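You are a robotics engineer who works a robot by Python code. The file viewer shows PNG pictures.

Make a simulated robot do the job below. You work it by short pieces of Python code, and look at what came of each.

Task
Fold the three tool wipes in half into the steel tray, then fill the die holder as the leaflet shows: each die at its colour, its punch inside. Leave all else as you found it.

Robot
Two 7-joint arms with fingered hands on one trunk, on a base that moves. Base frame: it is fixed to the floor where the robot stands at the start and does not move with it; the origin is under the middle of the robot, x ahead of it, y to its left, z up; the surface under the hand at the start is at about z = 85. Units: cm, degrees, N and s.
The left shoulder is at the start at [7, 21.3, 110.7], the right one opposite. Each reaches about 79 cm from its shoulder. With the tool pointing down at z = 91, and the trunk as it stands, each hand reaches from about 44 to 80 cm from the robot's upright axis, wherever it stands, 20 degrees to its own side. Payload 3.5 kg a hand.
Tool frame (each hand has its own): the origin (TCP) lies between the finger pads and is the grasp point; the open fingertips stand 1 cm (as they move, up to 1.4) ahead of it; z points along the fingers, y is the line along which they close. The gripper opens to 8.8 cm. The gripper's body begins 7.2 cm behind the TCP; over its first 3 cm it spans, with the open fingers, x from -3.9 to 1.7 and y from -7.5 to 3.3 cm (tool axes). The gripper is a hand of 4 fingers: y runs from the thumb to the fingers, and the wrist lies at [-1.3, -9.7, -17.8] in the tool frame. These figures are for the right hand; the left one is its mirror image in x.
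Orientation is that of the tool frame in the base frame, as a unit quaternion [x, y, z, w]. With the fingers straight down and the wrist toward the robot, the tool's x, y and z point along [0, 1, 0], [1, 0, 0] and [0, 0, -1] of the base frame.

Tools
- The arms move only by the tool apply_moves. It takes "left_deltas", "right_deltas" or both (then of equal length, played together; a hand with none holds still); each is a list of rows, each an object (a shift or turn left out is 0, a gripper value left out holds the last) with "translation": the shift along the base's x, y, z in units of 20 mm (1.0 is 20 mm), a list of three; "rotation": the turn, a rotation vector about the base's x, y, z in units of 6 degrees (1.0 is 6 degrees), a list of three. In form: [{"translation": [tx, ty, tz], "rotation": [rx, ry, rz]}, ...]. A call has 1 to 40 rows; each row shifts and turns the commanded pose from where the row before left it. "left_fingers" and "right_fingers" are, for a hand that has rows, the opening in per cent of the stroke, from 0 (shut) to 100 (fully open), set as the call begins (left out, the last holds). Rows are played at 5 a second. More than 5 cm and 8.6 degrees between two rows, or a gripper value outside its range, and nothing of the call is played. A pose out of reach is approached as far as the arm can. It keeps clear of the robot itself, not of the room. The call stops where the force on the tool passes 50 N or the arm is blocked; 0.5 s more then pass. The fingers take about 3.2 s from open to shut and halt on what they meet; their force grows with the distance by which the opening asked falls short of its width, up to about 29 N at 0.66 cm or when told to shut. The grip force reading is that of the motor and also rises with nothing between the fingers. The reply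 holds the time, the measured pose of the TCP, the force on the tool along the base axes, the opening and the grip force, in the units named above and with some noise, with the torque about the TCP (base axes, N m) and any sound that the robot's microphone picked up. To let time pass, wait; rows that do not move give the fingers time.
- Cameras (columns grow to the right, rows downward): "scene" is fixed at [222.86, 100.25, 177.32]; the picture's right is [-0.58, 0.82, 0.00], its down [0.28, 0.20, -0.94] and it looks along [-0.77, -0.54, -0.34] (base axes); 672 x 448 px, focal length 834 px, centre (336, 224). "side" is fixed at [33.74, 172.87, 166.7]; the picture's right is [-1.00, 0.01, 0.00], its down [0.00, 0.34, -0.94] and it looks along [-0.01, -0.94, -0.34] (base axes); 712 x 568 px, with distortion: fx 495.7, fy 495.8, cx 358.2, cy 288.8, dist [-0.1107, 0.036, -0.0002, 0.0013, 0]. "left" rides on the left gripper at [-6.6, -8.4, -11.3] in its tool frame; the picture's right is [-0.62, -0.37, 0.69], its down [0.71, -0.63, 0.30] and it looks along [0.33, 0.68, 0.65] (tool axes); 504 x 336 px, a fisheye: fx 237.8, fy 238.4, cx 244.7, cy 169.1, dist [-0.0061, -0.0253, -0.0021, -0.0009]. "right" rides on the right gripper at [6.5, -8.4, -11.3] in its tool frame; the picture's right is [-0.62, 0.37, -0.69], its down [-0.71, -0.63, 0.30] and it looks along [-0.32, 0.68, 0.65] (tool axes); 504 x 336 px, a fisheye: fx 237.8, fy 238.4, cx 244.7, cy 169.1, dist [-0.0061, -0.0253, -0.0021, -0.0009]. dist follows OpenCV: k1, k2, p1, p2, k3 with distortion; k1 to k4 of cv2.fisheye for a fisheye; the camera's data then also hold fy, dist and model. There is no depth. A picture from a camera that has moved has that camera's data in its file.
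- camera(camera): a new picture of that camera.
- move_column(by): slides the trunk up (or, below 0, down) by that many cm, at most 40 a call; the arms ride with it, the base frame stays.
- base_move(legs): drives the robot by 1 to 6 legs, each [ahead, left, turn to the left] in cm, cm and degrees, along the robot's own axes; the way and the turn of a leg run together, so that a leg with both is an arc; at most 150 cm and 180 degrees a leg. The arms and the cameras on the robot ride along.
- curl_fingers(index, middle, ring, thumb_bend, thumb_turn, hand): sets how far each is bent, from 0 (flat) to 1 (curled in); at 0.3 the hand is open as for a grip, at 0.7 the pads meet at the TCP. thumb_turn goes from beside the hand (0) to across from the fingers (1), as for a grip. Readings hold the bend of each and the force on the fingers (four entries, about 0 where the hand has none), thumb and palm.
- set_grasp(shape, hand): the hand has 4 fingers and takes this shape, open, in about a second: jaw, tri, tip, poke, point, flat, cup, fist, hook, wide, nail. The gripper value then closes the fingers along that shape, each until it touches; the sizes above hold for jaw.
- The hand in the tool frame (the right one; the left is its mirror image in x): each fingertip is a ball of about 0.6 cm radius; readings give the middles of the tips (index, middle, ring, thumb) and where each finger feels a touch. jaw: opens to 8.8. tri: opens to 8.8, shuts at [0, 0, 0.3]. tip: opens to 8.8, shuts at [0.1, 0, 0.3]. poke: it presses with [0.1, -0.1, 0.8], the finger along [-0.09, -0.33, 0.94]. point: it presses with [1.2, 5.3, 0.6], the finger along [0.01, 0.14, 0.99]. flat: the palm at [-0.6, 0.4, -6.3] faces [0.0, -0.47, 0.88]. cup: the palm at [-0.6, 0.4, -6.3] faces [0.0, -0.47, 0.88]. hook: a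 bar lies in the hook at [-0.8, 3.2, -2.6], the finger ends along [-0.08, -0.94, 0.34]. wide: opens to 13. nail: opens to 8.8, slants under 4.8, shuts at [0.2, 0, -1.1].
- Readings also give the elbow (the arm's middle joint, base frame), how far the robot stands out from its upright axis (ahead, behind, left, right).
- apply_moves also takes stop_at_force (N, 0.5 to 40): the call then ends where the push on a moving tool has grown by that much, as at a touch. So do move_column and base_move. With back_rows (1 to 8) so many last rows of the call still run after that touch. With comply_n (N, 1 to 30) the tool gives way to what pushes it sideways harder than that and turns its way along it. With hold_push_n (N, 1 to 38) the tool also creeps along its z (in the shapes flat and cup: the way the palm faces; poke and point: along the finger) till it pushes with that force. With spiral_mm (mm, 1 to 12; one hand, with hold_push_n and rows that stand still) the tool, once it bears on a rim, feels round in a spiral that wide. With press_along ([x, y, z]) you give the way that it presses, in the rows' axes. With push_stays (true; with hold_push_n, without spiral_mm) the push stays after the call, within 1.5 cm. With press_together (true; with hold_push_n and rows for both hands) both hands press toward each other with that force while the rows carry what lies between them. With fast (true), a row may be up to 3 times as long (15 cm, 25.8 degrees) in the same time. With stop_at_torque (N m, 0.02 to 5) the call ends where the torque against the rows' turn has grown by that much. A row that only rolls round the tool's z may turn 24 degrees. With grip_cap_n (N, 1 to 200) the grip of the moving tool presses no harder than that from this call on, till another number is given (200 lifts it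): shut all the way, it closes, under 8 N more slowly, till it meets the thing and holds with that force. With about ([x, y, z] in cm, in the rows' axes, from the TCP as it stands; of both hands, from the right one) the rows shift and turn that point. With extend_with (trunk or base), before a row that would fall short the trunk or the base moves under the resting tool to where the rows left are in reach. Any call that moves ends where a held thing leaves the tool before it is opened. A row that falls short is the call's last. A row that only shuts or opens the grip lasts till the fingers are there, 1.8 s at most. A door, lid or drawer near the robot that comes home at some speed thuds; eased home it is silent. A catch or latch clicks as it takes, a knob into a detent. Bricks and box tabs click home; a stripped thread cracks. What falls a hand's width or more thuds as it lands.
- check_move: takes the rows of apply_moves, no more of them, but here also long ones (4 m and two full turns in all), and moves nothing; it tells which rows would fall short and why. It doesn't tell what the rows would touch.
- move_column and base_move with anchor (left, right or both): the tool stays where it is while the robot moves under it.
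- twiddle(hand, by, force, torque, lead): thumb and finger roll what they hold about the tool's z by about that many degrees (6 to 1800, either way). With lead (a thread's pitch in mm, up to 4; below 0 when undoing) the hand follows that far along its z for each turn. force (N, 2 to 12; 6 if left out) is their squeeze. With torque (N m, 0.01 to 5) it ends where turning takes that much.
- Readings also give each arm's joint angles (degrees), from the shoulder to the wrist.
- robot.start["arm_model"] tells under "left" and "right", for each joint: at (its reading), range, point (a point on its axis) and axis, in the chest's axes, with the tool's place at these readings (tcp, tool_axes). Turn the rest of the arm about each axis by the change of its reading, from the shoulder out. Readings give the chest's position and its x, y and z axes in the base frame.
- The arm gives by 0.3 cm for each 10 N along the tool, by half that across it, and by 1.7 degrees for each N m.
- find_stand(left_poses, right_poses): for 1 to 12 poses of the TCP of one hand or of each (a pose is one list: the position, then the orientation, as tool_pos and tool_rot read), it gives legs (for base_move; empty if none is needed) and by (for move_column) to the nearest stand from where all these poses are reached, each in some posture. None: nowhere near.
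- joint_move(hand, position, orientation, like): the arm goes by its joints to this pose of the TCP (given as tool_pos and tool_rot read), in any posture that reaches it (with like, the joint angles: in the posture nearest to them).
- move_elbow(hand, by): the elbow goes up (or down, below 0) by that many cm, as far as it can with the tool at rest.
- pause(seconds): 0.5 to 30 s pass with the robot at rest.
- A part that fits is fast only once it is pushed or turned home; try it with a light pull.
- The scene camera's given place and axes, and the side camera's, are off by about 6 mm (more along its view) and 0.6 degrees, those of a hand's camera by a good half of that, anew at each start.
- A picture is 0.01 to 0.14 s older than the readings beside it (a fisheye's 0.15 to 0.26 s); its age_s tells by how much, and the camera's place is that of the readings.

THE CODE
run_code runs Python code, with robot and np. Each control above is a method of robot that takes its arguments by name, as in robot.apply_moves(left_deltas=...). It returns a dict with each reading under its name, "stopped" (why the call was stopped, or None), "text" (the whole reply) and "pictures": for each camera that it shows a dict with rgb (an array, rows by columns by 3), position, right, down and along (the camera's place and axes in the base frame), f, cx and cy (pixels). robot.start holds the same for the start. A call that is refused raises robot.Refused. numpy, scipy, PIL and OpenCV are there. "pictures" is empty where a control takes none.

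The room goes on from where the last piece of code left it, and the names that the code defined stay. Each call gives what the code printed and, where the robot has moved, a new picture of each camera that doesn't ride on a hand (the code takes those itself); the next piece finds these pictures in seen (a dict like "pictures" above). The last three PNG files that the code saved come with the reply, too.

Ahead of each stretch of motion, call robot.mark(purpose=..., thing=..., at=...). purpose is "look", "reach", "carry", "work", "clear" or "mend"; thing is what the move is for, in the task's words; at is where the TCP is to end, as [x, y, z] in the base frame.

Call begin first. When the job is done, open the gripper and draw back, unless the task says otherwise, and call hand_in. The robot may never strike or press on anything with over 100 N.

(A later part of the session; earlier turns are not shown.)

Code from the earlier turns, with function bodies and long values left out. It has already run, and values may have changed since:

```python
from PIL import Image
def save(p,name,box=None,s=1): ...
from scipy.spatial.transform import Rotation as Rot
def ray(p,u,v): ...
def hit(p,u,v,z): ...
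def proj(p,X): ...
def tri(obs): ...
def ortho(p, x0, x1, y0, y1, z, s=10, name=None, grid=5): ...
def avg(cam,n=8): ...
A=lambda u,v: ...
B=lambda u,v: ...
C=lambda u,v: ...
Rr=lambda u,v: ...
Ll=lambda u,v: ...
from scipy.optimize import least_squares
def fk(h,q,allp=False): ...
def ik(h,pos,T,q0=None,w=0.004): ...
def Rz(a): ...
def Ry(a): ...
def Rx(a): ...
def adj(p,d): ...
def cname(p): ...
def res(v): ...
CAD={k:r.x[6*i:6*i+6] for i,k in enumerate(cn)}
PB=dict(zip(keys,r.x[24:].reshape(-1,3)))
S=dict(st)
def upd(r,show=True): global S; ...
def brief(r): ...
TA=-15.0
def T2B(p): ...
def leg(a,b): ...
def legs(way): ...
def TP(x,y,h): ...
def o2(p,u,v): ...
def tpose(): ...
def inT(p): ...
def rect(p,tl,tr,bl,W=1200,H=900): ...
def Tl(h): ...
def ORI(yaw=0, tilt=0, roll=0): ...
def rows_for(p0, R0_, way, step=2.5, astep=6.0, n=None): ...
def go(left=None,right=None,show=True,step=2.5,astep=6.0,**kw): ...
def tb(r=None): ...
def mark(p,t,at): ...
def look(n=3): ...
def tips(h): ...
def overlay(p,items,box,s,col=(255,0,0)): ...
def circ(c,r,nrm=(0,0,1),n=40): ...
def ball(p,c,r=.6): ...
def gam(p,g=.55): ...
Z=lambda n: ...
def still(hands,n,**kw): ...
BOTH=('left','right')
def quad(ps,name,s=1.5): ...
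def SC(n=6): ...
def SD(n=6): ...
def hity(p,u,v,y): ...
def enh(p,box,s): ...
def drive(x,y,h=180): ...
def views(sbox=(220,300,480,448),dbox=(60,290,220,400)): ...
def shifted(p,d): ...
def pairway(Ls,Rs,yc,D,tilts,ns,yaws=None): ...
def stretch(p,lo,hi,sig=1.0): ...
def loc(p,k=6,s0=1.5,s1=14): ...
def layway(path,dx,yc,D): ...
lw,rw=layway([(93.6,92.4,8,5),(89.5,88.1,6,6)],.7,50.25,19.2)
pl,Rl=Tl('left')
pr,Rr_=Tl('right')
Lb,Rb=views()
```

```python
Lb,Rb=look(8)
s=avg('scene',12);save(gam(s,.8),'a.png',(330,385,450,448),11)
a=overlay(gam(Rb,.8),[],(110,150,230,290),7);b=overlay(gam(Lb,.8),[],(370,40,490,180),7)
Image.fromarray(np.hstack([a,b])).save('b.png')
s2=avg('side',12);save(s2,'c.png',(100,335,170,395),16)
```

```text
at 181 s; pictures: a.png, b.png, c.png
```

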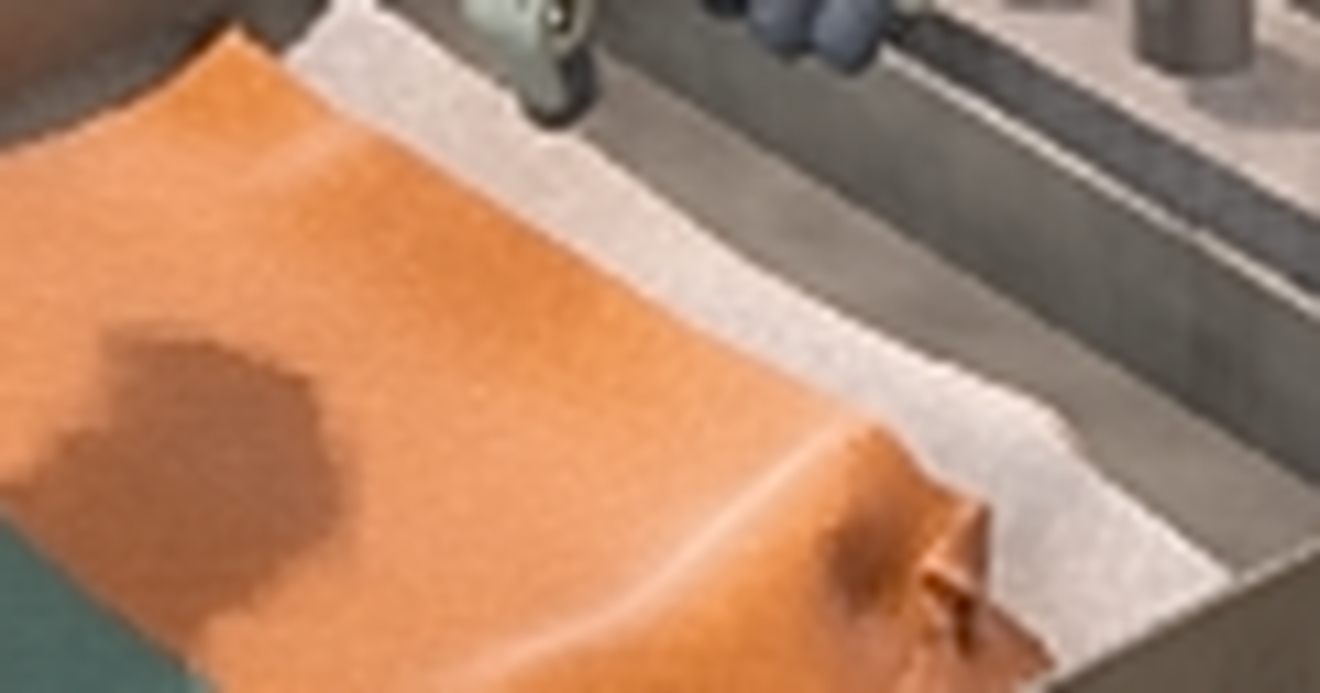

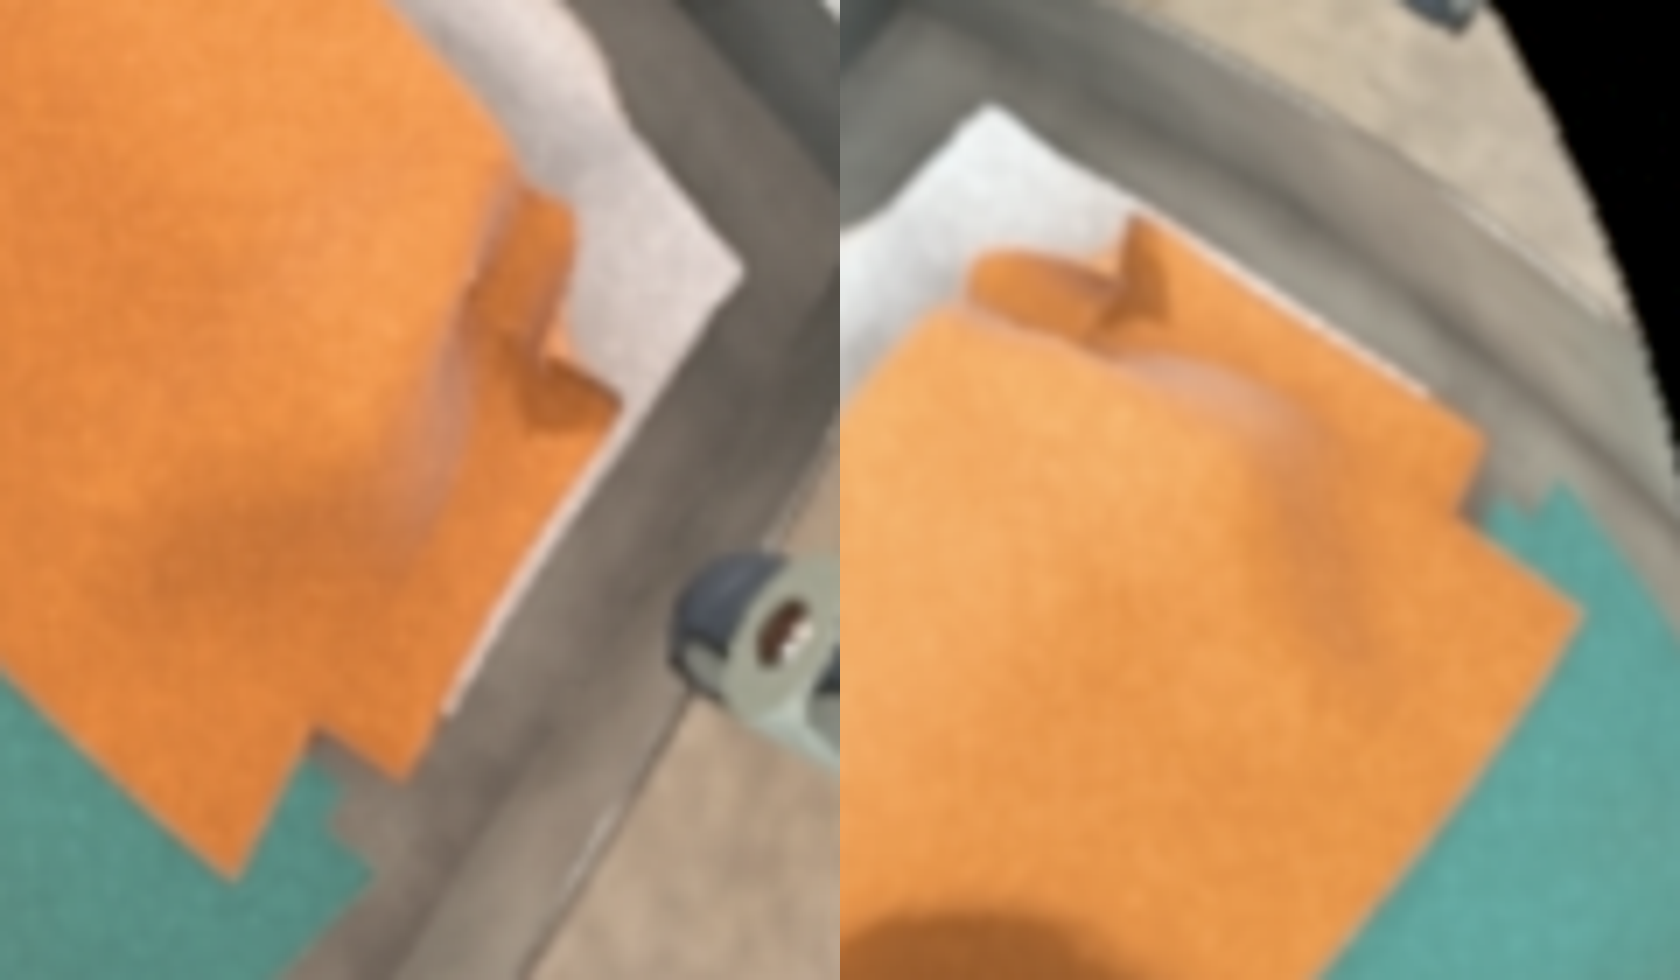

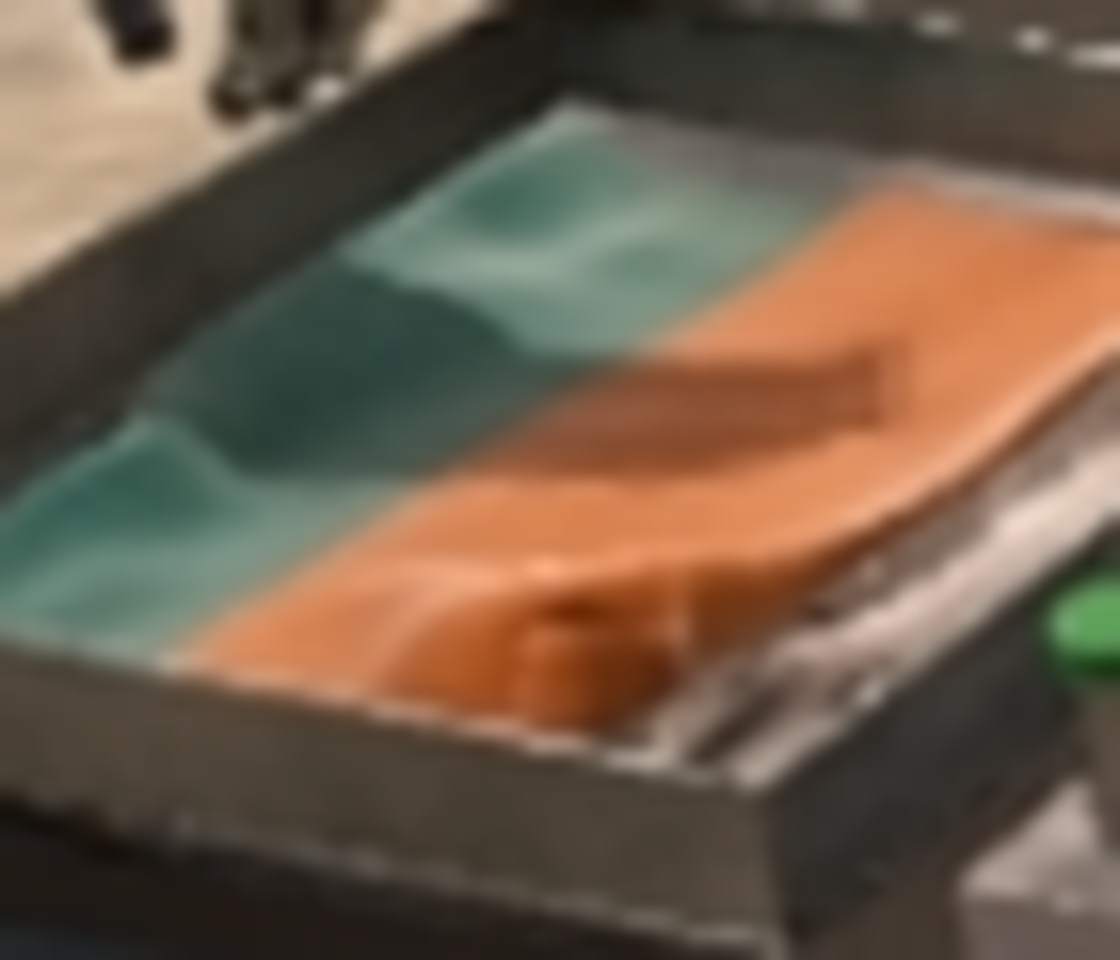

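```python
s1=inT(adj(s,CAD['sc']));sd_=inT(adj(s2,CAD['sd']))
print('hump',tri([(s1,330+875/11-.5,385+425/11-.5),(sd_,100+675/16-.5,335+572/16-.5)]))
print('peak',tri([(s1,330+700/11-.5,385+535/11-.5),(sd_,100+550/16-.5,335+568/16-.5)]))
print('left fold end',tri([(s1,330+237/11-.5,385+30/11-.5),(sd_,60+963/8-.5,290+470/8-.5)]))
print('orange left corner',tri([(s1,220+415/5-.5,300+551/5-.5),(sd_,60+760/8-.5,290+452/8-.5)]))
print('rim corner',tri([(s1,220+1245/5-.5,300+620/5-.5),(sd_,100+765/16-.5,335+790/16-.5)]))
def reach(h,tcp,base,H,Rt=None,q0=None):
    # tcp in table frame, base=(x,y,heading in table frame)
    Rb_=Rz(base[2]);p=Rb_.T@(np.array(tcp,float)-[base[0],base[1],H])-[.3,0,0]
    Rt=ORI() if Rt is None else Rt
    q,e,mg=ik(h,p,Rb_.T@Rt,q0 if q0 is not None else S[h+'_joint angles']);return q,round(e,2),round(mg)
for H in (112,117,122):
  for bx in (122,126,130):
    out=[]
    for nm,h,t,by in[('gr','right',[54.5,55,86.5],33),('pu','right',[66,50.3,86.5],33),('holG','right',[76.5,0.7,89],-12),('red','left',[51.7,-20,86.5],-10),('yel','left',[60,-33.4,86.5],-10),('blu','left',[66.6,-44,86.5],-10),('wh','left',[56.8,-6,86.5],0),('hR','left',[76.5,-12,89],-10),('hB','left',[76.5,7,89],0)]:
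        for tl in(0,):
            q,e,mg=reach(h,t,(bx,by,180),H,ORI(0,tl));out.append('%s %.1f/%d'%(nm,e,mg))
    print(H,bx,' '.join(out))
```

```text
hump (array([91.21070033, 59.27878268, 88.12515793]), [0.16, 0.16])
peak (array([94.89400024, 58.76101746, 87.3102255 ]), [0.11, 0.11])
left fold end (array([89.36749174, 40.35247665, 86.89580083]), [0.09, 0.09])
orange left corner (array([101.24115639,  39.1716592 ,  85.72293156]), [0.01, 0.01])
rim corner (array([83.23819388, 67.02697202, 88.64314156]), [0.04, 0.04])
112 122 gr 0.0/46 pu 0.0/41 holG 0.0/15 red 0.0/26 yel 0.0/52 blu 0.0/45 wh 0.0/28 hR 0.0/24 hB 0.0/11
112 126 gr 0.0/38 pu 0.0/43 holG 0.0/25 red 0.0/12 yel 0.0/47 blu 0.0/52 wh 0.0/22 hR 0.0/26 hB 0.0/13
112 130 gr 0.1/10 pu 0.0/45 holG 0.0/35 red 3.3/9 yel 0.0/41 blu 0.0/54 wh 0.0/8 hR 0.0/27 hB 0.0/13
117 122 gr 0.0/45 pu 0.0/44 holG 0.0/18 red 0.0/25 yel 0.0/50 blu 0.0/47 wh 0.0/29 hR 0.0/23 hB 0.0/10
117 126 gr 0.0/37 pu 0.0/48 holG 0.0/27 red 0.6/9 yel 0.0/45 blu 0.0/56 wh 0.0/21 hR 0.0/25 hB 0.0/13
117 130 gr 0.9/9 pu 0.0/45 holG 0.0/37 red 4.0/9 yel 0.0/40 blu 0.0/58 wh 0.4/8 hR 0.0/27 hB 0.0/14
122 122 gr 0.0/43 pu 0.0/48 holG 0.0/23 red 0.0/20 yel 0.0/48 blu 0.0/51 wh 0.0/28 hR 0.0/23 hB 0.0/10
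122 126 gr 0.0/32 pu 0.0/47 holG 0.0/32 red 1.8/9 yel 0.0/44 blu 0.0/60 wh 0.0/16 hR 0.0/26 hB 0.0/13
122 130 gr 2.1/9 pu 0.0/43 holG 0.0/41 red 5.2/9 yel 0.0/38 blu 0.0/55 wh 1.5/8 hR 0.0/28 hB 0.0/15
at 181 s; pictures: none, as the robot has not moved
```

```python
OFF=np.array([-.6,-1.2,0])
MP={k:Rz(15)@PB[k]+OFF for k in PB}
COL=['red','yellow','green','blue','white','purple']
DIE=dict(zip(COL,[MP[k] for k in('die_red','die_yel','die_green','die_blue','die_white','die_purple')]))
PUN=dict(zip(COL,[MP[k] for k in('p_red','p_yel','p_gr','p_blue','p_wh','p_pur')]))
POC={c:MP['h_red']+(MP['h_purple']-MP['h_red'])*i/5 for i,c in enumerate(COL)}
def best(h,t,base,H,yaws):
    res=[(reach(h,t,base,H,ORI(y)),y) for y in yaws]
    sc_=[(mg-30*e-0.15*abs(y),y,mg,e) for (q,e,mg),y in res];return max(sc_)
for H,bx,by in[(118,124,8),(122.4,124,8),(122.4,122,4),(122.4,122,9),(116,122,6)]:
    out=[]
    for nm,h,t,ys in[('dG','right',DIE['green'],(0,-20,-35)),('dP','right',DIE['purple'],(0,-20)),('dR','left',DIE['red'],(0,15)),('dY','left',DIE['yellow'],(0,20)),('dB','left',DIE['blue'],(0,20,35)),('dW','left',DIE['white'],(0,-15)),
        ('hR_l','left',POC['red']+[0,0,2],(0,)),('hW_l','left',POC['white']+[0,0,2],(0,-20,-35)),('hG_r','right',POC['green']+[0,0,2],(0,20,35)),('hR_r','right',POC['red']+[0,0,8],(20,35,50)),('hY_r','right',POC['yellow']+[0,0,8],(20,35)),('hP_r','right',POC['purple']+[0,0,2],(0,20)),('pG','right',PUN['green'],(0,-20,-35)),('pY','right',PUN['yellow'],(0,))]:
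        s_,y,mg,e=best(h,t,(bx,by,180),H,ys);out.append('%s y%d m%d%s'%(nm,y,mg,' e%.1f'%e if e>.05 else ''))
    print(H,bx,by,' | '.join(out))
```

```text
118 124 8 dG y-35 m13 | dP y0 m61 | dR y0 m33 | dY y0 m60 | dB y0 m59 | dW y-15 m38 | hR_l y0 m22 | hW_l y-35 m32 | hG_r y35 m30 | hR_r y50 m12 | hY_r y35 m19 | hP_r y0 m25 | pG y0 m40 | pY y0 m22
122.4 124 8 dG y-35 m9 e1.0 | dP y0 m66 | dR y15 m24 | dY y0 m54 | dB y20 m63 | dW y0 m34 | hR_l y0 m26 | hW_l y-35 m32 | hG_r y35 m31 | hR_r y50 m13 | hY_r y35 m20 | hP_r y0 m29 | pG y0 m52 | pY y0 m25
122.4 122 4 dG y-35 m9 e0.8 | dP y0 m65 | dR y0 m37 | dY y0 m59 | dB y0 m61 | dW y0 m33 | hR_l y0 m22 | hW_l y-35 m27 | hG_r y35 m36 | hR_r y50 m20 | hY_r y35 m26 | hP_r y0 m22 | pG y0 m52 | pY y0 m24
122.4 122 9 dG y-20 m28 | dP y0 m61 | dR y0 m38 | dY y0 m61 | dB y20 m62 | dW y0 m38 | hR_l y0 m22 | hW_l y-35 m34 | hG_r y35 m29 | hR_r y50 m11 | hY_r y35 m18 | hP_r y0 m25 | pG y0 m49 | pY y0 m21
116 122 6 dG y-20 m31 | dP y0 m54 | dR y0 m42 | dY y0 m56 | dB y0 m52 | dW y-15 m39 | hR_l y0 m16 | hW_l y-35 m29 | hG_r y35 m33 | hR_r y50 m17 | hY_r y35 m22 | hP_r y0 m17 | pG y0 m33 | pY y0 m18
at 181 s; pictures: none, as the robot has not moved
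```

```python
import inspect
print(DIE,PUN,POC,COL)
sc=SC(3); sd=SD(3)
save(sc,'sc.png',None,2) if True else None
save(sd,'sd.png',None,2)
```

```text
{'red': array([ 51.59424179, -20.00616524,  87.3349245 ]), 'yellow': array([ 60.06725762, -33.2606142 ,  87.33409808]), 'green': array([54.47524059, 54.68845161, 87.38107227]), 'blue': array([ 66.51994335, -43.83188756,  87.34016141]), 'white': array([56.68159644, -5.94355093, 87.35975852]), 'purple': array([65.85349696, 50.03188395, 87.39120124])} {'red': array([75.96503544, 51.6566986 , 91.76752456]), 'yellow': array([75.94298355, 34.76344862, 91.71650172]), 'green': array([75.95986726, 62.85215919, 91.77963658]), 'blue': array([75.93354053, 46.01353911, 91.75221586]), 'white': array([75.95816793, 57.22003554, 91.79251066]), 'purple': array([75.98496101, 40.46632843, 91.74985648])} {'red': array([ 76.45870779, -12.12838053,  86.43204532]), 'yellow': array([76.44474161, -5.71123043, 86.47693245]), 'green': array([76.43077544,  0.70591967, 86.52181957]), 'blue': array([76.41680927,  7.12306977, 86.5667067 ]), 'white': array([76.40284309, 13.54021987, 86.61159382]), 'purple': array([76.38887692, 19.95736997, 86.65648094])} ['red', 'yellow', 'green', 'blue', 'white', 'purple']
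at 181 s; pictures: sc.png, sd.png
```

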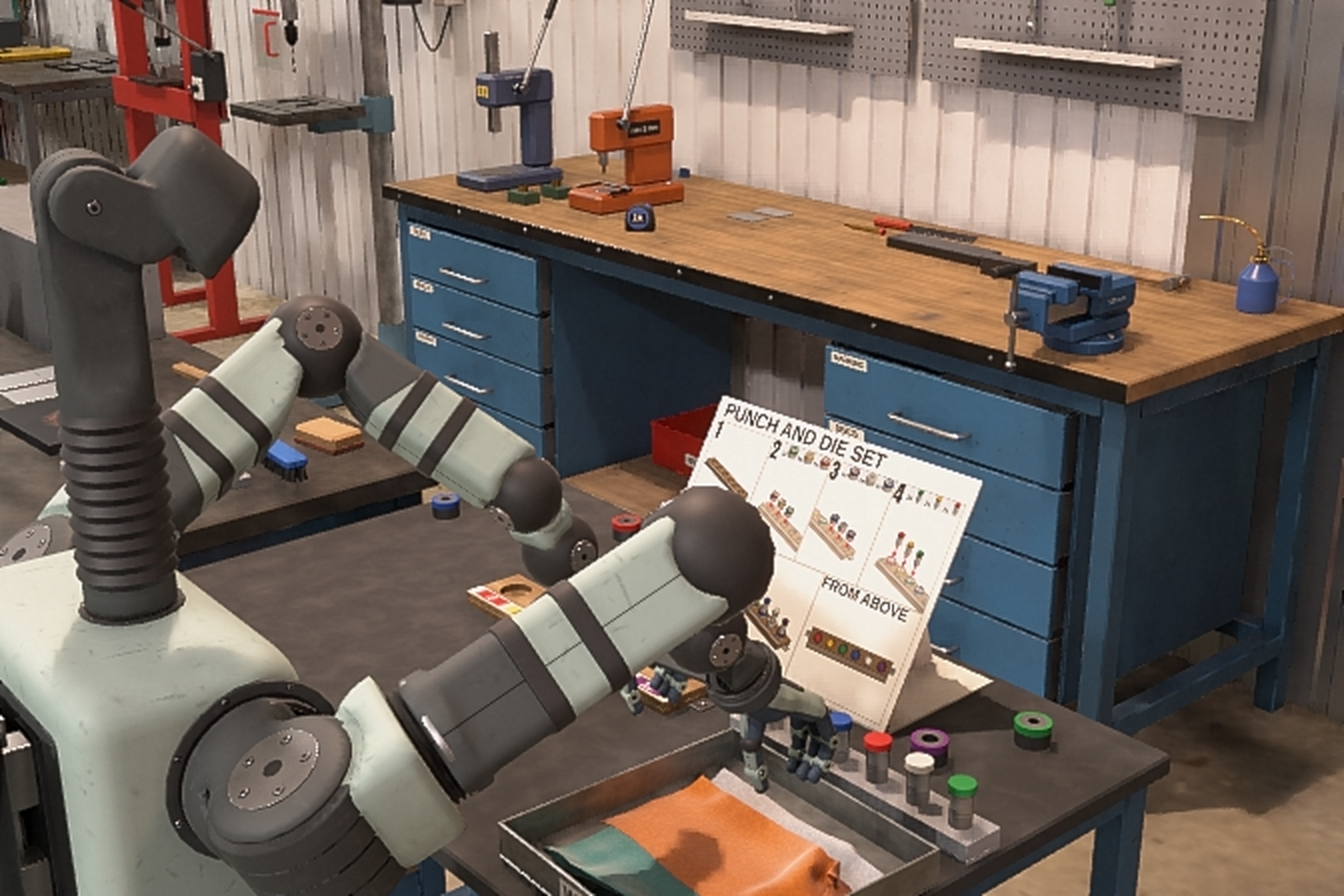

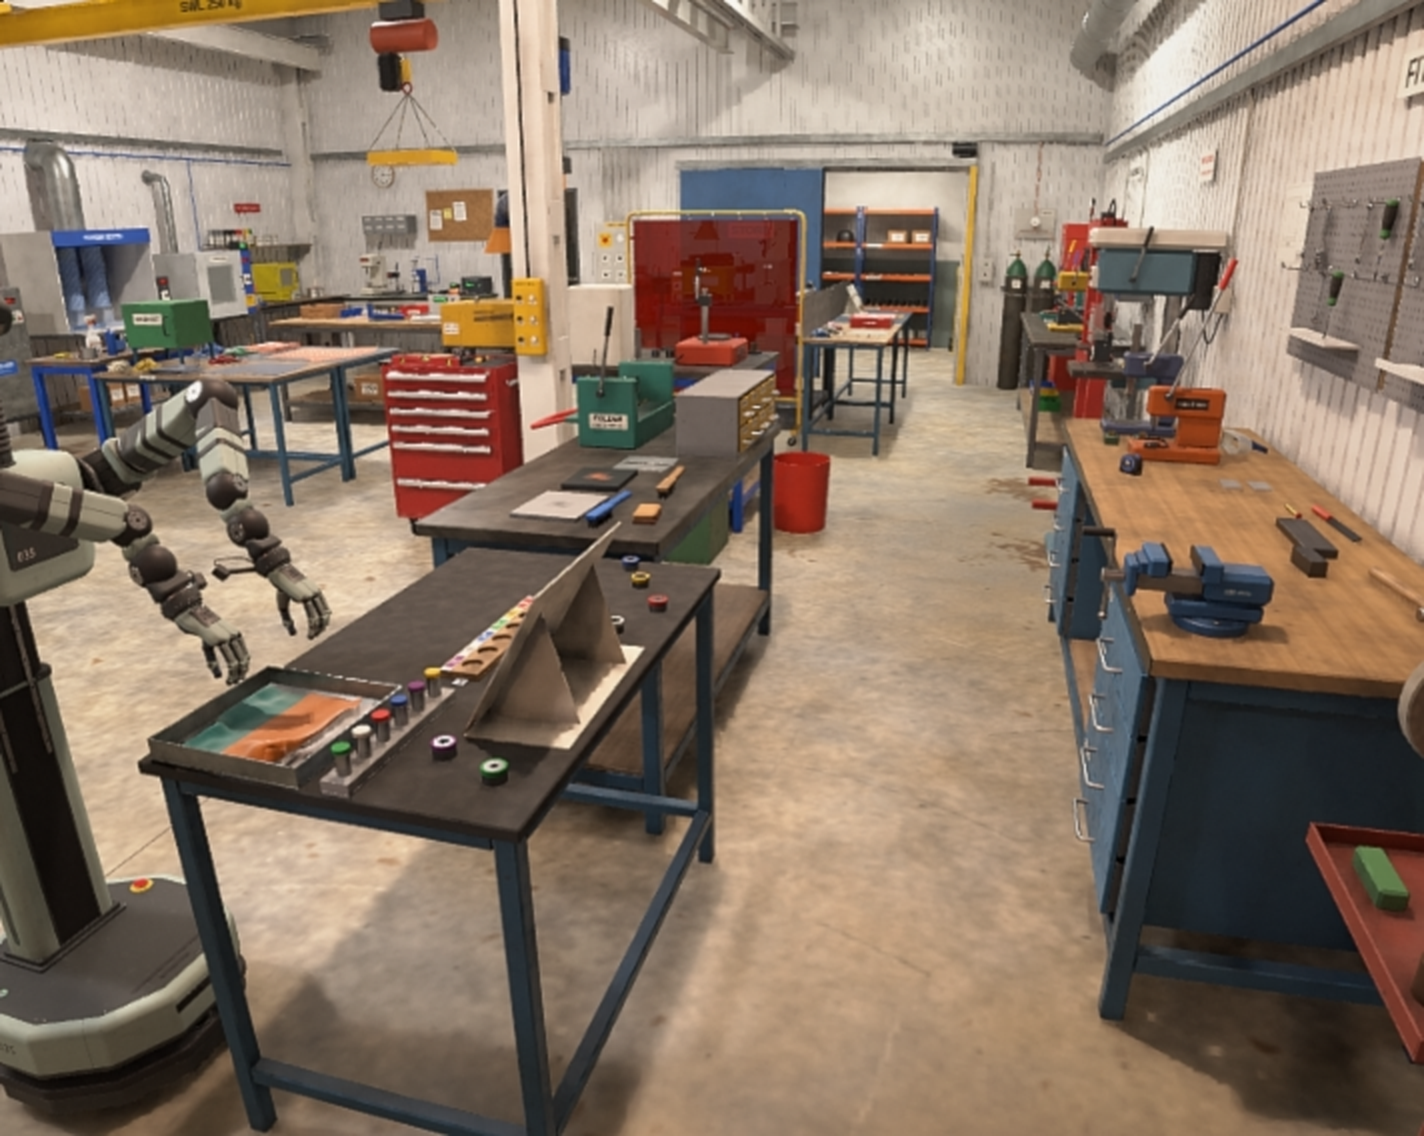

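```python
print({k:v for k,v in S.items() if 'stand' in k or 'out' in k or 'chest' in k or 'elbow' in k})
bx,by=tpose()[0]
items=[]
for d in (0,-10,10):
    items.append(np.array([[bx+d,by+.8,z] for z in (20,85,120)]))
items.append(np.array([[116.5,67,85],[116.5,-52,85]]))
items.append(np.array([[bx-10,by,85],[bx+20,by,85]]))
im=overlay(sd,items,(0,150,200,568),3)
Image.fromarray(im).save('a.png')
print(proj(sd,np.array([[bx,by,85]])))
```

```text
{'left_elbow': [126.0, -6.71, 137.31], 'right_elbow': [138.58, 43.91, 134.1], 'stands out': [64.0, 26.0, 32.0, 33.0], 'chest position': [163.61, 9.69, 122.37], 'chest axes': [[-0.9628, 0.2701, -0.0035], [-0.2701, -0.9628, -0.0001], [-0.0034, 0.0009, 1.0]], "left joints allow a turn about the tool's z of": [130.0, -60.0], "right joints allow a turn about the tool's z of": [60.0, -130.0]}
[[ 16.58135299 344.643133  ]]
at 181 s; pictures: a.png
```

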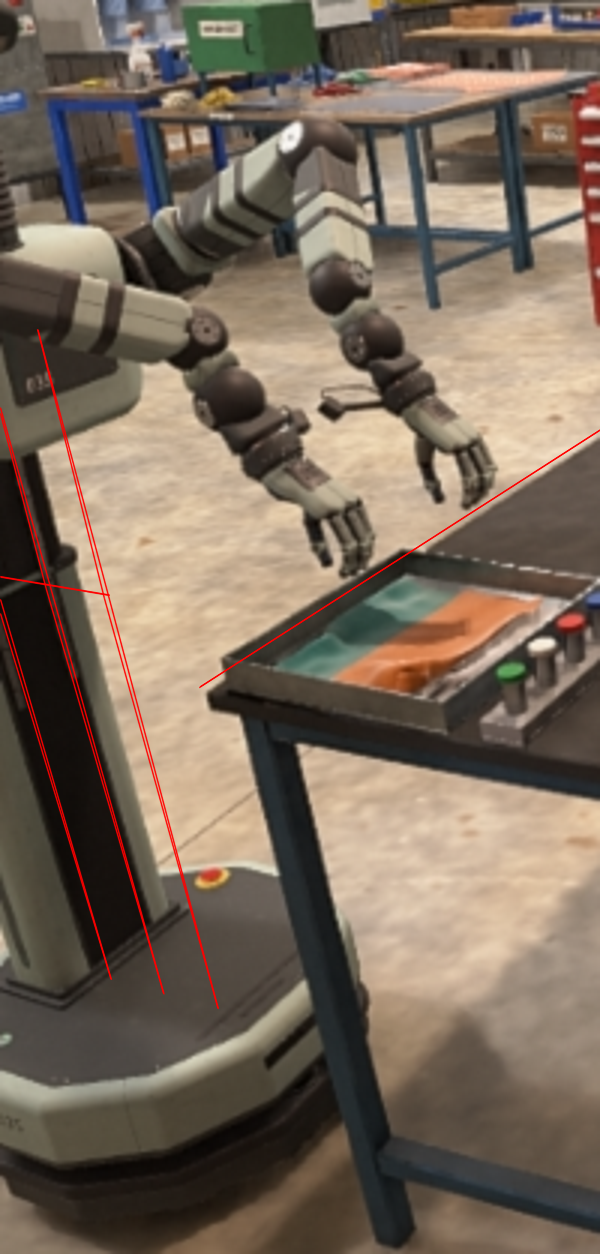

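```python
tg=[('left','red',DIE['red'],10),('left','yel',DIE['yellow'],15),('left','blue',DIE['blue'],20),('left','white',DIE['white'],-10),
('left','Pred',POC['red'],0),('left','Pyel',POC['yellow'],-5),('left','Pblue',POC['blue'],-25),('left','Pwhite',POC['white'],-35),
('right','green',DIE['green'],-20),('right','purple',DIE['purple'],-15),('right','Pgreen',POC['green'],35),('right','Ppurple',POC['purple'],0),
('right','pun g',PUN['green'],0),('right','pun y',PUN['yellow'],0),('right','Pred',POC['red']+[0,0,6],50),('right','Pyel',POC['yellow']+[0,0,6],40)]
for H,b in [(122.4,(122,9)),(122.4,(122,7)),(116,(122,7)),(116,(124,7)),(112,(125,7))]:
    print(H,b)
    print('  ',[(n,)+tuple(reach(h,p,(b[0],b[1],180),H,ORI(y))[1:]) for h,n,p,y in tg])
def pose7(p,Rm): return [float(v) for v in T2B(p)]+[float(v) for v in Rot.from_matrix(Rz(TA)@Rm).as_quat()]
r=robot.find_stand(left_poses=[pose7(p,ORI(y)) for h,n,p,y in tg if h=='left'],right_poses=[pose7(p,ORI(y)) for h,n,p,y in tg if h=='right'])
print(r['text'])
```

```text
122.4 (122, 9)
   [('red', np.float64(0.0), 39), ('yel', np.float64(0.0), 60), ('blue', np.float64(0.0), 62), ('white', np.float64(0.0), 39), ('Pred', np.float64(0.0), 24), ('Pyel', np.float64(0.0), 25), ('Pblue', np.float64(0.0), 34), ('Pwhite', np.float64(0.0), 34), ('green', np.float64(0.0), 28), ('purple', np.float64(0.0), 59), ('Pgreen', np.float64(0.0), 30), ('Ppurple', np.float64(0.0), 28), ('pun g', np.float64(0.0), 49), ('pun y', np.float64(0.0), 21), ('Pred', np.float64(0.0), 12), ('Pyel', np.float64(0.0), 20)]
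122.4 (122, 7)
   [('red', np.float64(0.0), 38), ('yel', np.float64(0.0), 59), ('blue', np.float64(0.0), 61), ('white', np.float64(0.0), 37), ('Pred', np.float64(0.0), 24), ('Pyel', np.float64(0.0), 26), ('Pblue', np.float64(0.0), 36), ('Pwhite', np.float64(0.0), 31), ('green', np.float64(0.01), 17), ('purple', np.float64(0.0), 61), ('Pgreen', np.float64(0.0), 32), ('Ppurple', np.float64(0.0), 26), ('pun g', np.float64(0.0), 50), ('pun y', np.float64(0.0), 22), ('Pred', np.float64(0.0), 15), ('Pyel', np.float64(0.0), 23)]
116 (122, 7)
   [('red', np.float64(0.0), 40), ('yel', np.float64(0.0), 56), ('blue', np.float64(0.0), 52), ('white', np.float64(0.0), 39), ('Pred', np.float64(0.0), 17), ('Pyel', np.float64(0.0), 19), ('Pblue', np.float64(0.0), 30), ('Pwhite', np.float64(0.0), 30), ('green', np.float64(0.0), 34), ('purple', np.float64(0.0), 48), ('Pgreen', np.float64(0.0), 31), ('Ppurple', np.float64(0.0), 19), ('pun g', np.float64(0.0), 33), ('pun y', np.float64(0.0), 17), ('Pred', np.float64(0.0), 15), ('Pyel', np.float64(0.0), 23)]
116 (124, 7)
   [('red', np.float64(0.0), 35), ('yel', np.float64(0.0), 59), ('blue', np.float64(0.0), 54), ('white', np.float64(0.0), 37), ('Pred', np.float64(0.0), 22), ('Pyel', np.float64(0.0), 24), ('Pblue', np.float64(0.0), 34), ('Pwhite', np.float64(0.0), 31), ('green', np.float64(0.09), 10), ('purple', np.float64(0.0), 50), ('Pgreen', np.float64(0.0), 32), ('Ppurple', np.float64(0.0), 24), ('pun g', np.float64(0.0), 36), ('pun y', np.float64(0.0), 22), ('Pred', np.float64(0.0), 14), ('Pyel', np.float64(0.0), 23)]
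112 (125, 7)
   [('red', np.float64(0.0), 33), ('yel', np.float64(0.0), 55), ('blue', np.float64(0.0), 51), ('white', np.float64(0.0), 36), ('Pred', np.float64(0.0), 21), ('Pyel', np.float64(0.0), 23), ('Pblue', np.float64(0.0), 34), ('Pwhite', np.float64(0.0), 31), ('green', np.float64(0.35), 10), ('purple', np.float64(0.0), 45), ('Pgreen', np.float64(0.0), 32), ('Ppurple', np.float64(0.0), 24), ('pun g', np.float64(0.0), 29), ('pun y', np.float64(0.0), 23), ('Pred', np.float64(0.0), 14), ('Pyel', np.float64(0.0), 23)]
legs: [[37.5, 45.0, 0.0]]
by: -10.0
at 181 s; pictures: scene, side
```

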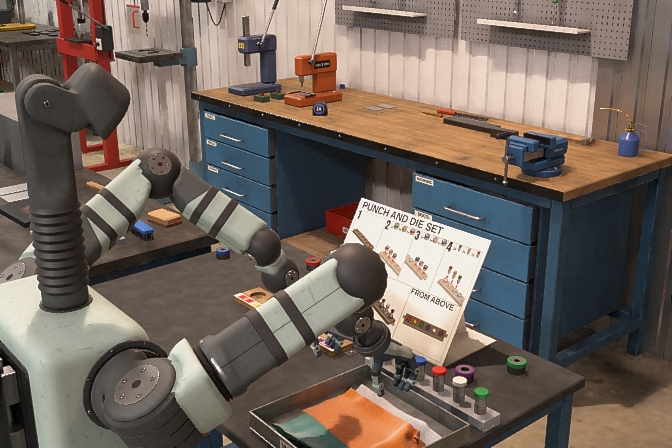

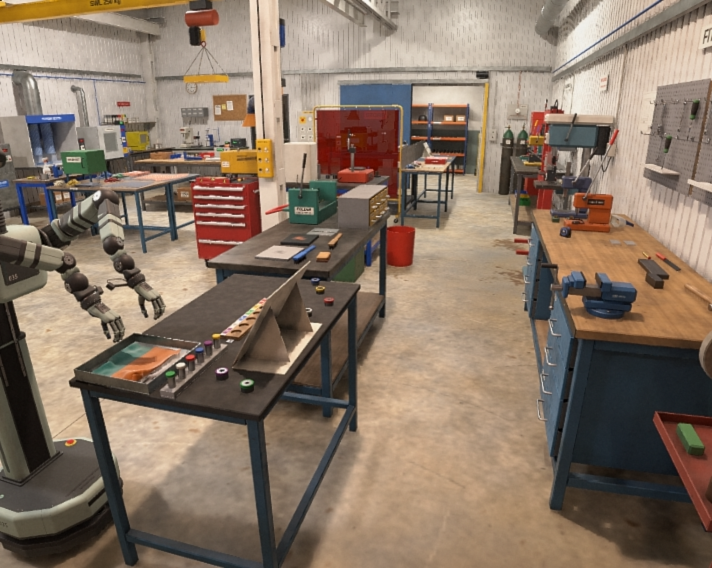

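```python
B1=np.array([121.5,8.5])
off=np.r_[tpose()[0]-B1,0]
mark('reach','red die',[60,-19,100])
r=go(left=[(np.array([60,-19,100])+off,ORI(10),13)],right=[(np.array([66,54,103])+off,ORI(-15),13)],left_fingers=75,right_fingers=75,grip_cap_n=20)
if not r['stopped']:
    for h in BOTH:
        r=robot.set_grasp(shape='tri',hand=h);upd(r,False)
    tb(r)
    print(S['left_fingertips'],S['right_fingertips'])
    r=robot.base_move(legs=legs([TP(146,18,180),TP(B1[0],B1[1],180)]));upd(r,False);tb(r)
L,R=look(3);quad([(L,R)],'a.png',2)
```

```text
t 184.7 stopped None base (array([155.9,  52. ]), 179.3) chest z 122.41
  left [94.34 24.59 99.96] [0.1 0.2 9.9] F [ 0.1 -0.3 -0.2] gap 6.65 grip 0.1 ff [0.0, 0.0, 0.0, 0.0, 0.1, 0.1]
  right [100.33  97.62 102.93] [ -0.2  -0.3 -15.3] F [ 0.1 -0.2 -0.2] gap 6.84 grip 0.1 ff [0.0, 0.1, 0.1, 0.0, 0.0, 0.0]
   ["left joints allow a turn about the tool's z of: [100.0, -80.0]", "right joints allow a turn about the tool's z of: [90.0, -90.0]"]
t 186.5 stopped None base (array([155.9,  52. ]), 179.3) chest z 122.41
  left [94.33 24.59 99.96] [0.1 0.2 9.9] F [ 0.1 -0.3 -0.2] gap 8.28 grip 0.2 ff [0.1, 0.0, 0.0, 0.0, 0.0, 0.0]
  right [100.32  97.57 102.94] [ -0.2  -0.3 -15.3] F [ 0.1 -0.2 -0.1] gap 8.3 grip 0.0 ff [0.0, 0.0, 0.0, 0.0, 0.1, 0.0]
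[[-0.85, 5.1, 0.14], [0.67, 4.93, 0.25], [2.15, -0.61, -4.56], [0.05, -5.01, 0.11]] [[0.84, 4.91, 0.16], [-0.65, 4.89, 0.43], [-2.13, -0.64, -4.32], [0.06, -4.97, 0.11]]
t 191.0 stopped None base (array([121.4,   8.2]), 179.7) chest z 122.42
  left [ 60.19 -19.55  99.88] [-0.2  0.1 10.2] F [ 0.1 -0.3  0. ] gap 8.28 grip 0.1 ff [0.1, 0.0, 0.0, 0.1, 0.1, 0.0]
  right [ 65.62  53.46 102.9 ] [ -0.1  -0.3 -14.9] F [-0.2  0.4  0.1] gap 8.3 grip 0.0 ff [0.0, 0.0, 0.1, 0.0, 0.0, 0.0]
at 191 s; pictures: scene, side
```

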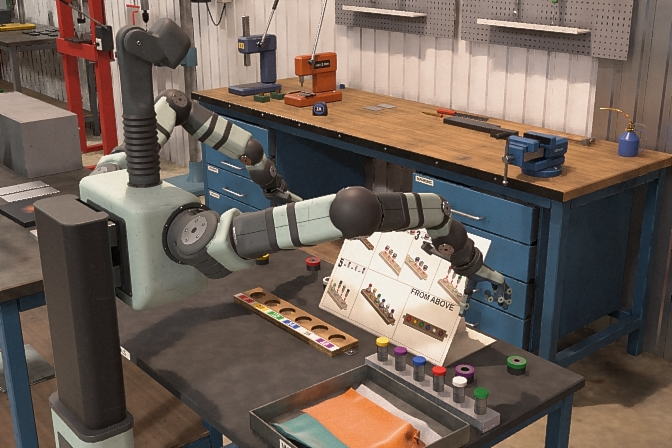

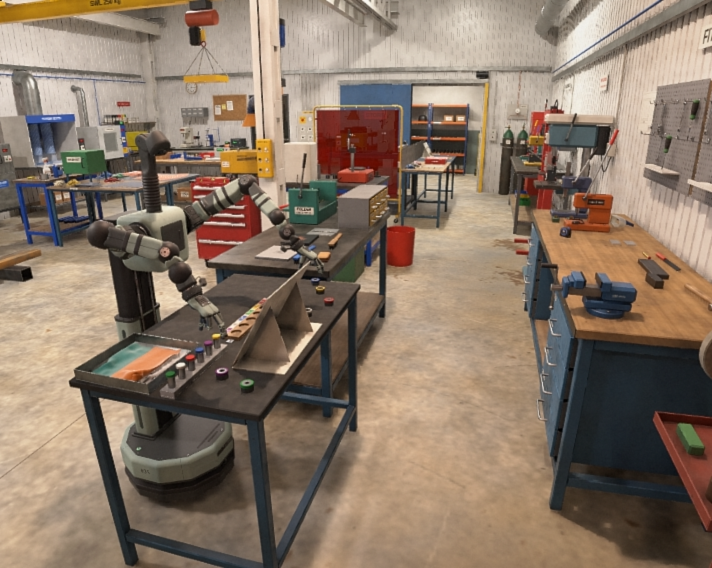

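```python
L,R=look(4);quad([(L,R)],'hands1.png',2)
import os;print(os.getcwd())
for k in('red','yellow','blue','white'):print(k,proj(L,DIE[k][None]).round(1))
for k in('green','purple'):print(k,proj(R,DIE[k][None]).round(1))
```

```text
/workdir/runs/start0
red [[300.9 173.5]]
yellow [[246.2 278.7]]
blue [[210.8 334.4]]
white [[415.9 130.2]]
green [[185.  164.1]]
purple [[121.4 221.7]]
at 191 s; pictures: none, as the robot has not moved
```

View /workdir/runs/start0/hands1.png

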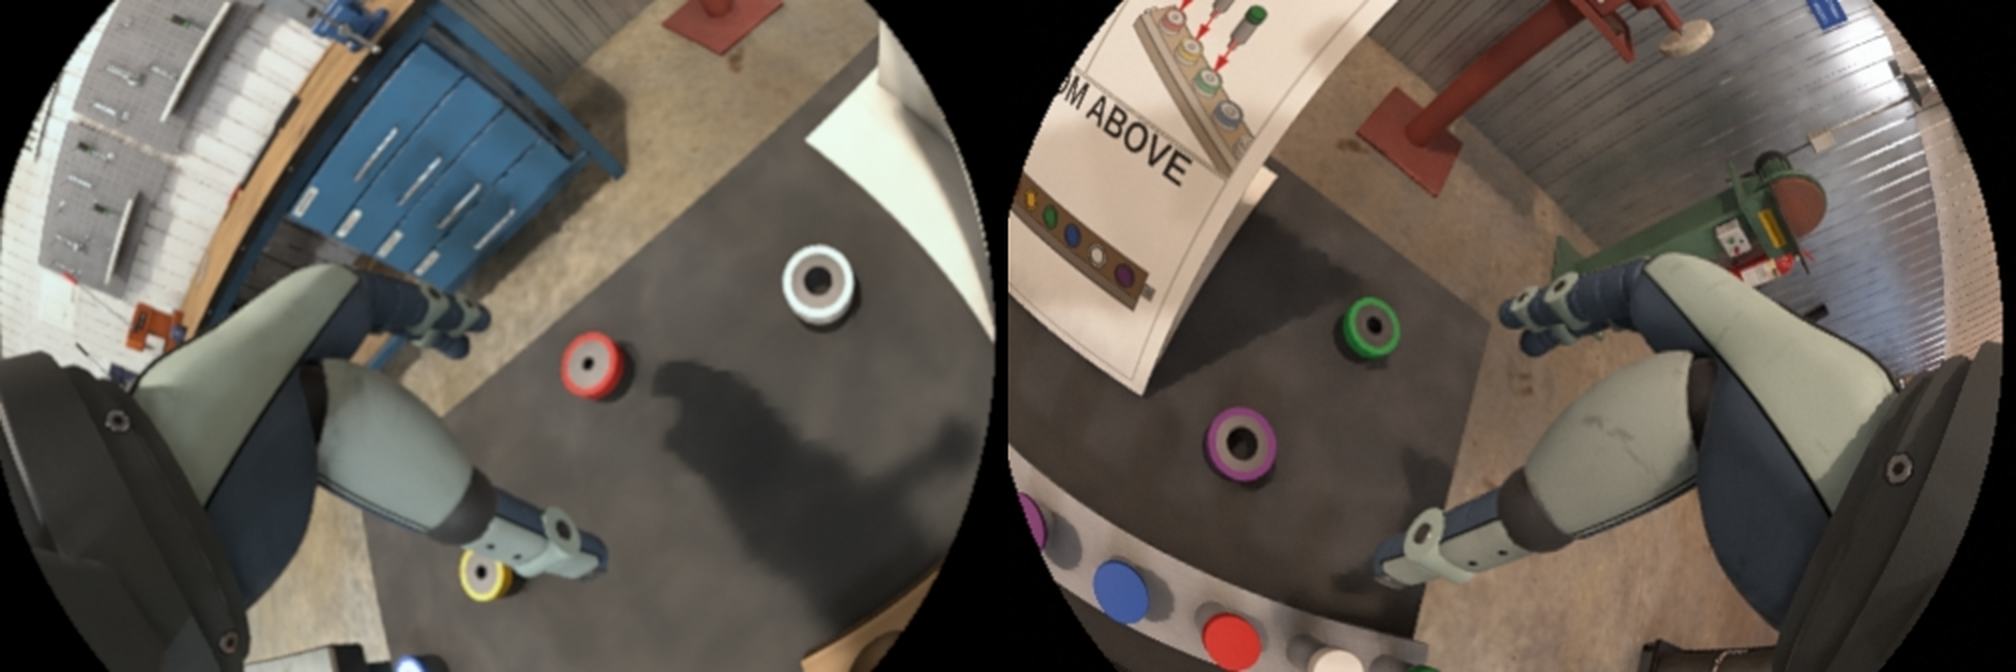

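```python
import os,time
print([(f,os.path.getsize(f)) for f in os.listdir('.') if f in('hands1.png','a.png')])
tb()
quad([(L,R)],'hands2.png',1.5)
```

```text
[('hands1.png', 1087356), ('a.png', 1114674)]
t 191.0 stopped None base (array([121.4,   8.2]), 179.7) chest z 122.42
  left [ 60.19 -19.55  99.88] [-0.2  0.1 10.2] F [ 0.1 -0.3  0. ] gap 8.28 grip 0.1 ff [0.1, 0.0, 0.0, 0.1, 0.1, 0.0]
  right [ 65.62  53.46 102.9 ] [ -0.1  -0.3 -14.9] F [-0.2  0.4  0.1] gap 8.3 grip 0.0 ff [0.0, 0.0, 0.1, 0.0, 0.0, 0.0]
at 191 s; pictures: hands2.png
```

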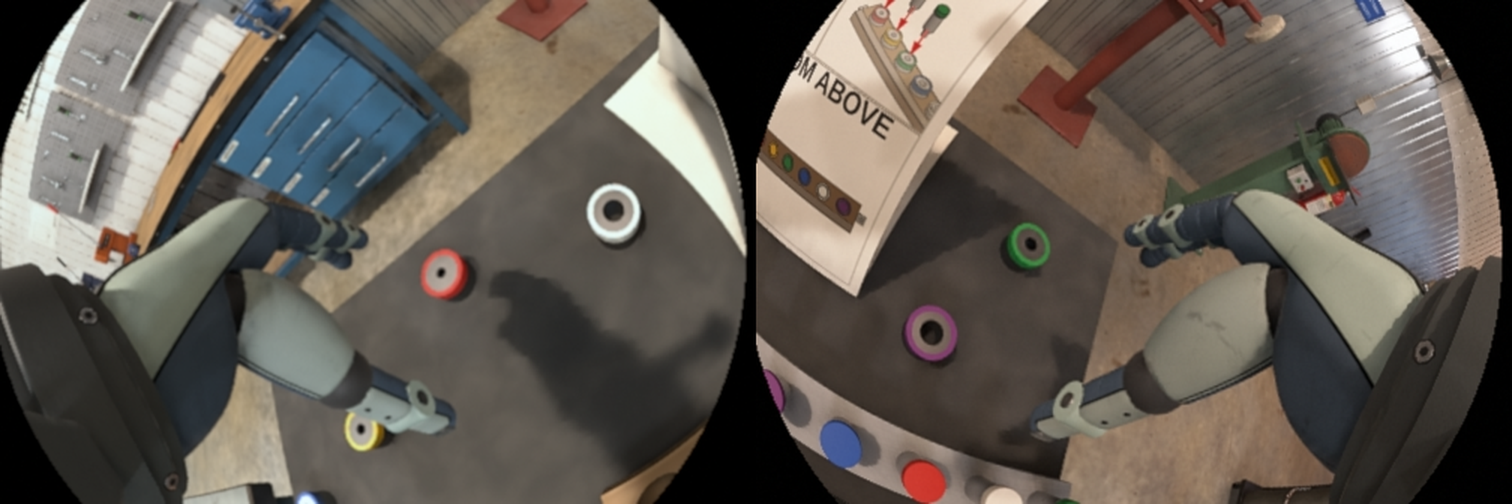

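```python
from scipy.ndimage import map_coordinates
def samp(p,X):
    uv=proj(p,X.reshape(-1,3));im=p['rgb'].astype(float)
    return np.stack([map_coordinates(im[...,k],[uv[:,1],uv[:,0]],order=3,mode='nearest') for k in range(3)],-1).reshape(*X.shape[:-1],3)
def edges(p,c,r,dr=.35,ang=(0,360),feat=None,sign=0,n=60,axes=None):
    # edge points on radial lines in the plane through c
    a=np.radians(np.linspace(ang[0],ang[1],n,endpoint=(ang[1]-ang[0])<360));rs=np.linspace(r-dr,r+dr,41)
    e1,e2=(np.array([1.,0,0]),np.array([0,1.,0])) if axes is None else axes
    D=np.cos(a)[:,None]*e1+np.sin(a)[:,None]*e2
    X=np.array(c,float)+D[:,None,:]*rs[None,:,None]
    V=samp(p,X)
    if feat is None: g=np.linalg.norm(np.gradient(V,axis=1),axis=-1)
    else:
        g=np.gradient(feat(V),axis=1);g=np.abs(g) if sign==0 else g*sign
    k=g.argmax(1);ok=(k>1)&(k<39)
    rr=[]
    for i in range(len(a)):
        w=np.clip(g[i]-.7*g[i].max(),0,None);j=k[i];lo=j;hi=j
        while lo>0 and w[lo-1]>0:lo-=1
        while hi<40 and w[hi+1]>0:hi+=1
        rr.append((w[lo:hi+1]*rs[lo:hi+1]).sum()/max(w[lo:hi+1].sum(),1e-9))
    rr=np.array(rr);ok&=g.max(1)>.3*np.median(g.max(1))
    return (np.array(c,float)+D*rr[:,None])[ok]
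def fitc(p,c,r,dr=.35,ang=(0,360),feat=None,sign=0,fixr=False,it=3):
    c=np.array(c,float);r0=r
    for i in range(it):
        E=edges(p,c,r,dr if i==0 else min(dr,.25),ang,feat,sign)
        f=least_squares(lambda v:np.hypot(E[:,0]-v[0],E[:,1]-v[1])-(r0 if fixr else v[2]),[c[0],c[1],r],loss='cauchy',f_scale=.03)
        c[:2]=f.x[:2];r=r0 if fixr else f.x[2]
    return c,r,np.median(np.abs(f.fun)),E
sat=lambda V:V.max(-1)-V.min(-1)
lum=lambda V:V.mean(-1)
def tile(p,c,items,half=30,s=6):
    u,v=proj(p,np.array(c)[None])[0];box=(int(u-half),int(v-half),int(u+half),int(v+half));box=(box[0],box[1],box[0]+2*half,box[1]+2*half)
    return overlay(p,items,box,s,(0,255,255))
g={'red':(L,294.5,182),'white':(L,409.3,140.5),'yellow':(L,241,286),'green':(R,183,162.5),'purple':(R,117,221)}
ims=[]
for k,(p,u,v) in g.items():
    c=hit(p,u,v,87.4)
    c1,r1,e,E=fitc(p,c,1.45,.4,feat=(lum if k=='white' else sat),sign=1)
    print(k,c.round(2),c1.round(2),round(r1,3),round(e,3),(c1-DIE[k]).round(2))
    ims.append(tile(p,c1,[circ(c1,r1),circ(c1,2.1),circ(c1-[0,0,2.6],2.1)],28,6))
Image.fromarray(np.hstack(ims)).save('d1.png')
```

```text
red [ 52.06 -21.26  87.4 ] [ 51.93 -21.32  87.4 ] 1.555 0.006 [ 0.33 -1.32  0.07]
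white [57.08 -7.3  87.4 ] [56.96 -7.32 87.4 ] 1.558 0.006 [ 0.28 -1.37  0.04]
yellow [ 60.74 -34.49  87.4 ] [ 60.68 -34.64  87.4 ] 1.496 0.012 [ 0.61 -1.38  0.07]
green [54.46 54.31 87.4 ] [54.45 54.28 87.4 ] 1.539 0.015 [-0.03 -0.41  0.02]
purple [66.04 49.52 87.4 ] [66.1  49.49 87.4 ] 1.602 0.011 [ 0.24 -0.54  0.01]
at 191 s; pictures: d1.png
```

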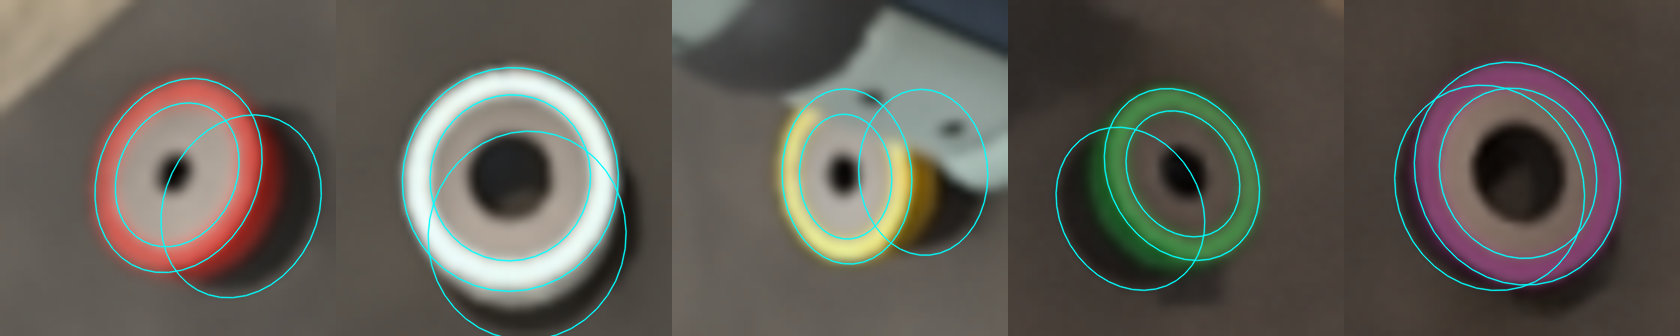

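```python
L0,R0=L,R
DL={'red':np.array([51.93,-21.32,87.4]),'white':np.array([56.96,-7.32,87.4]),'yellow':np.array([60.68,-34.64,87.4])}
DR={'green':np.array([54.45,54.28,87.4]),'purple':np.array([66.1,49.49,87.4])}
mark('reach','red die',DL['red'])
r=go(left=[(DL['red']+[1.2,0.2,6.5],ORI(10),4),(DL['red']+[0,0,3],ORI(10),3)],left_fingers=70)
def cam(h,n=4):
    return inT(avg(h,n))
L1=cam('left')
print(np.round(S['left_fingertips'],2),tips('left').round(2))
for z in(87.0,87.4,87.8):
    for p in (L0,L1):
        c=hit(p,*proj(p,DL['red'][None])[0],z)
        c1,r1,e,E=fitc(p,c,1.55,.4,feat=sat,sign=1);print(z,c1.round(2),round(r1,3),round(e,3))
save(L1,'l1.png',None,2.5)
```

```text
t 193.7 stopped None base (array([121.4,   8.2]), 179.7) chest z 122.4
  left [ 51.98 -21.3   90.47] [ 0.  -0.2 10.1] F [ 0.  -0.4  0. ] gap 6.1 grip 0.0 ff [0.0, 0.0, 0.0, 0.0, 0.0, 0.0]
  right [ 65.76  53.55 102.92] [ -0.1  -0.3 -15. ] F [0.1 0.  0. ] gap 8.3 grip 0.2 ff [0.0, 0.0, 0.0, 0.0, 0.0, 0.0]
   ["left joints allow a turn about the tool's z of: [40.0, -40.0]"]
[[-0.68  3.72  0.32]
 [ 0.65  3.71  0.29]
 [ 2.15 -0.61 -4.56]
 [ 0.   -3.72  0.22]] [[ 48.2  -21.28  90.14]
 [ 48.45 -22.59  90.17]
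 [ 52.95 -23.31  95.03]
 [ 55.65 -20.65  90.26]]
87.0 [ 51.67 -21.49  87.  ] 1.581 0.006
87.0 [ 51.79 -21.4   87.  ] 1.584 0.098
87.4 [ 51.93 -21.32  87.4 ] 1.555 0.006
87.4 [ 51.91 -21.17  87.4 ] 1.518 0.095
87.8 [ 52.19 -21.16  87.8 ] 1.529 0.006
87.8 [ 52.13 -20.96  87.8 ] 1.473 0.076
at 194 s; pictures: scene, side, l1.png
```

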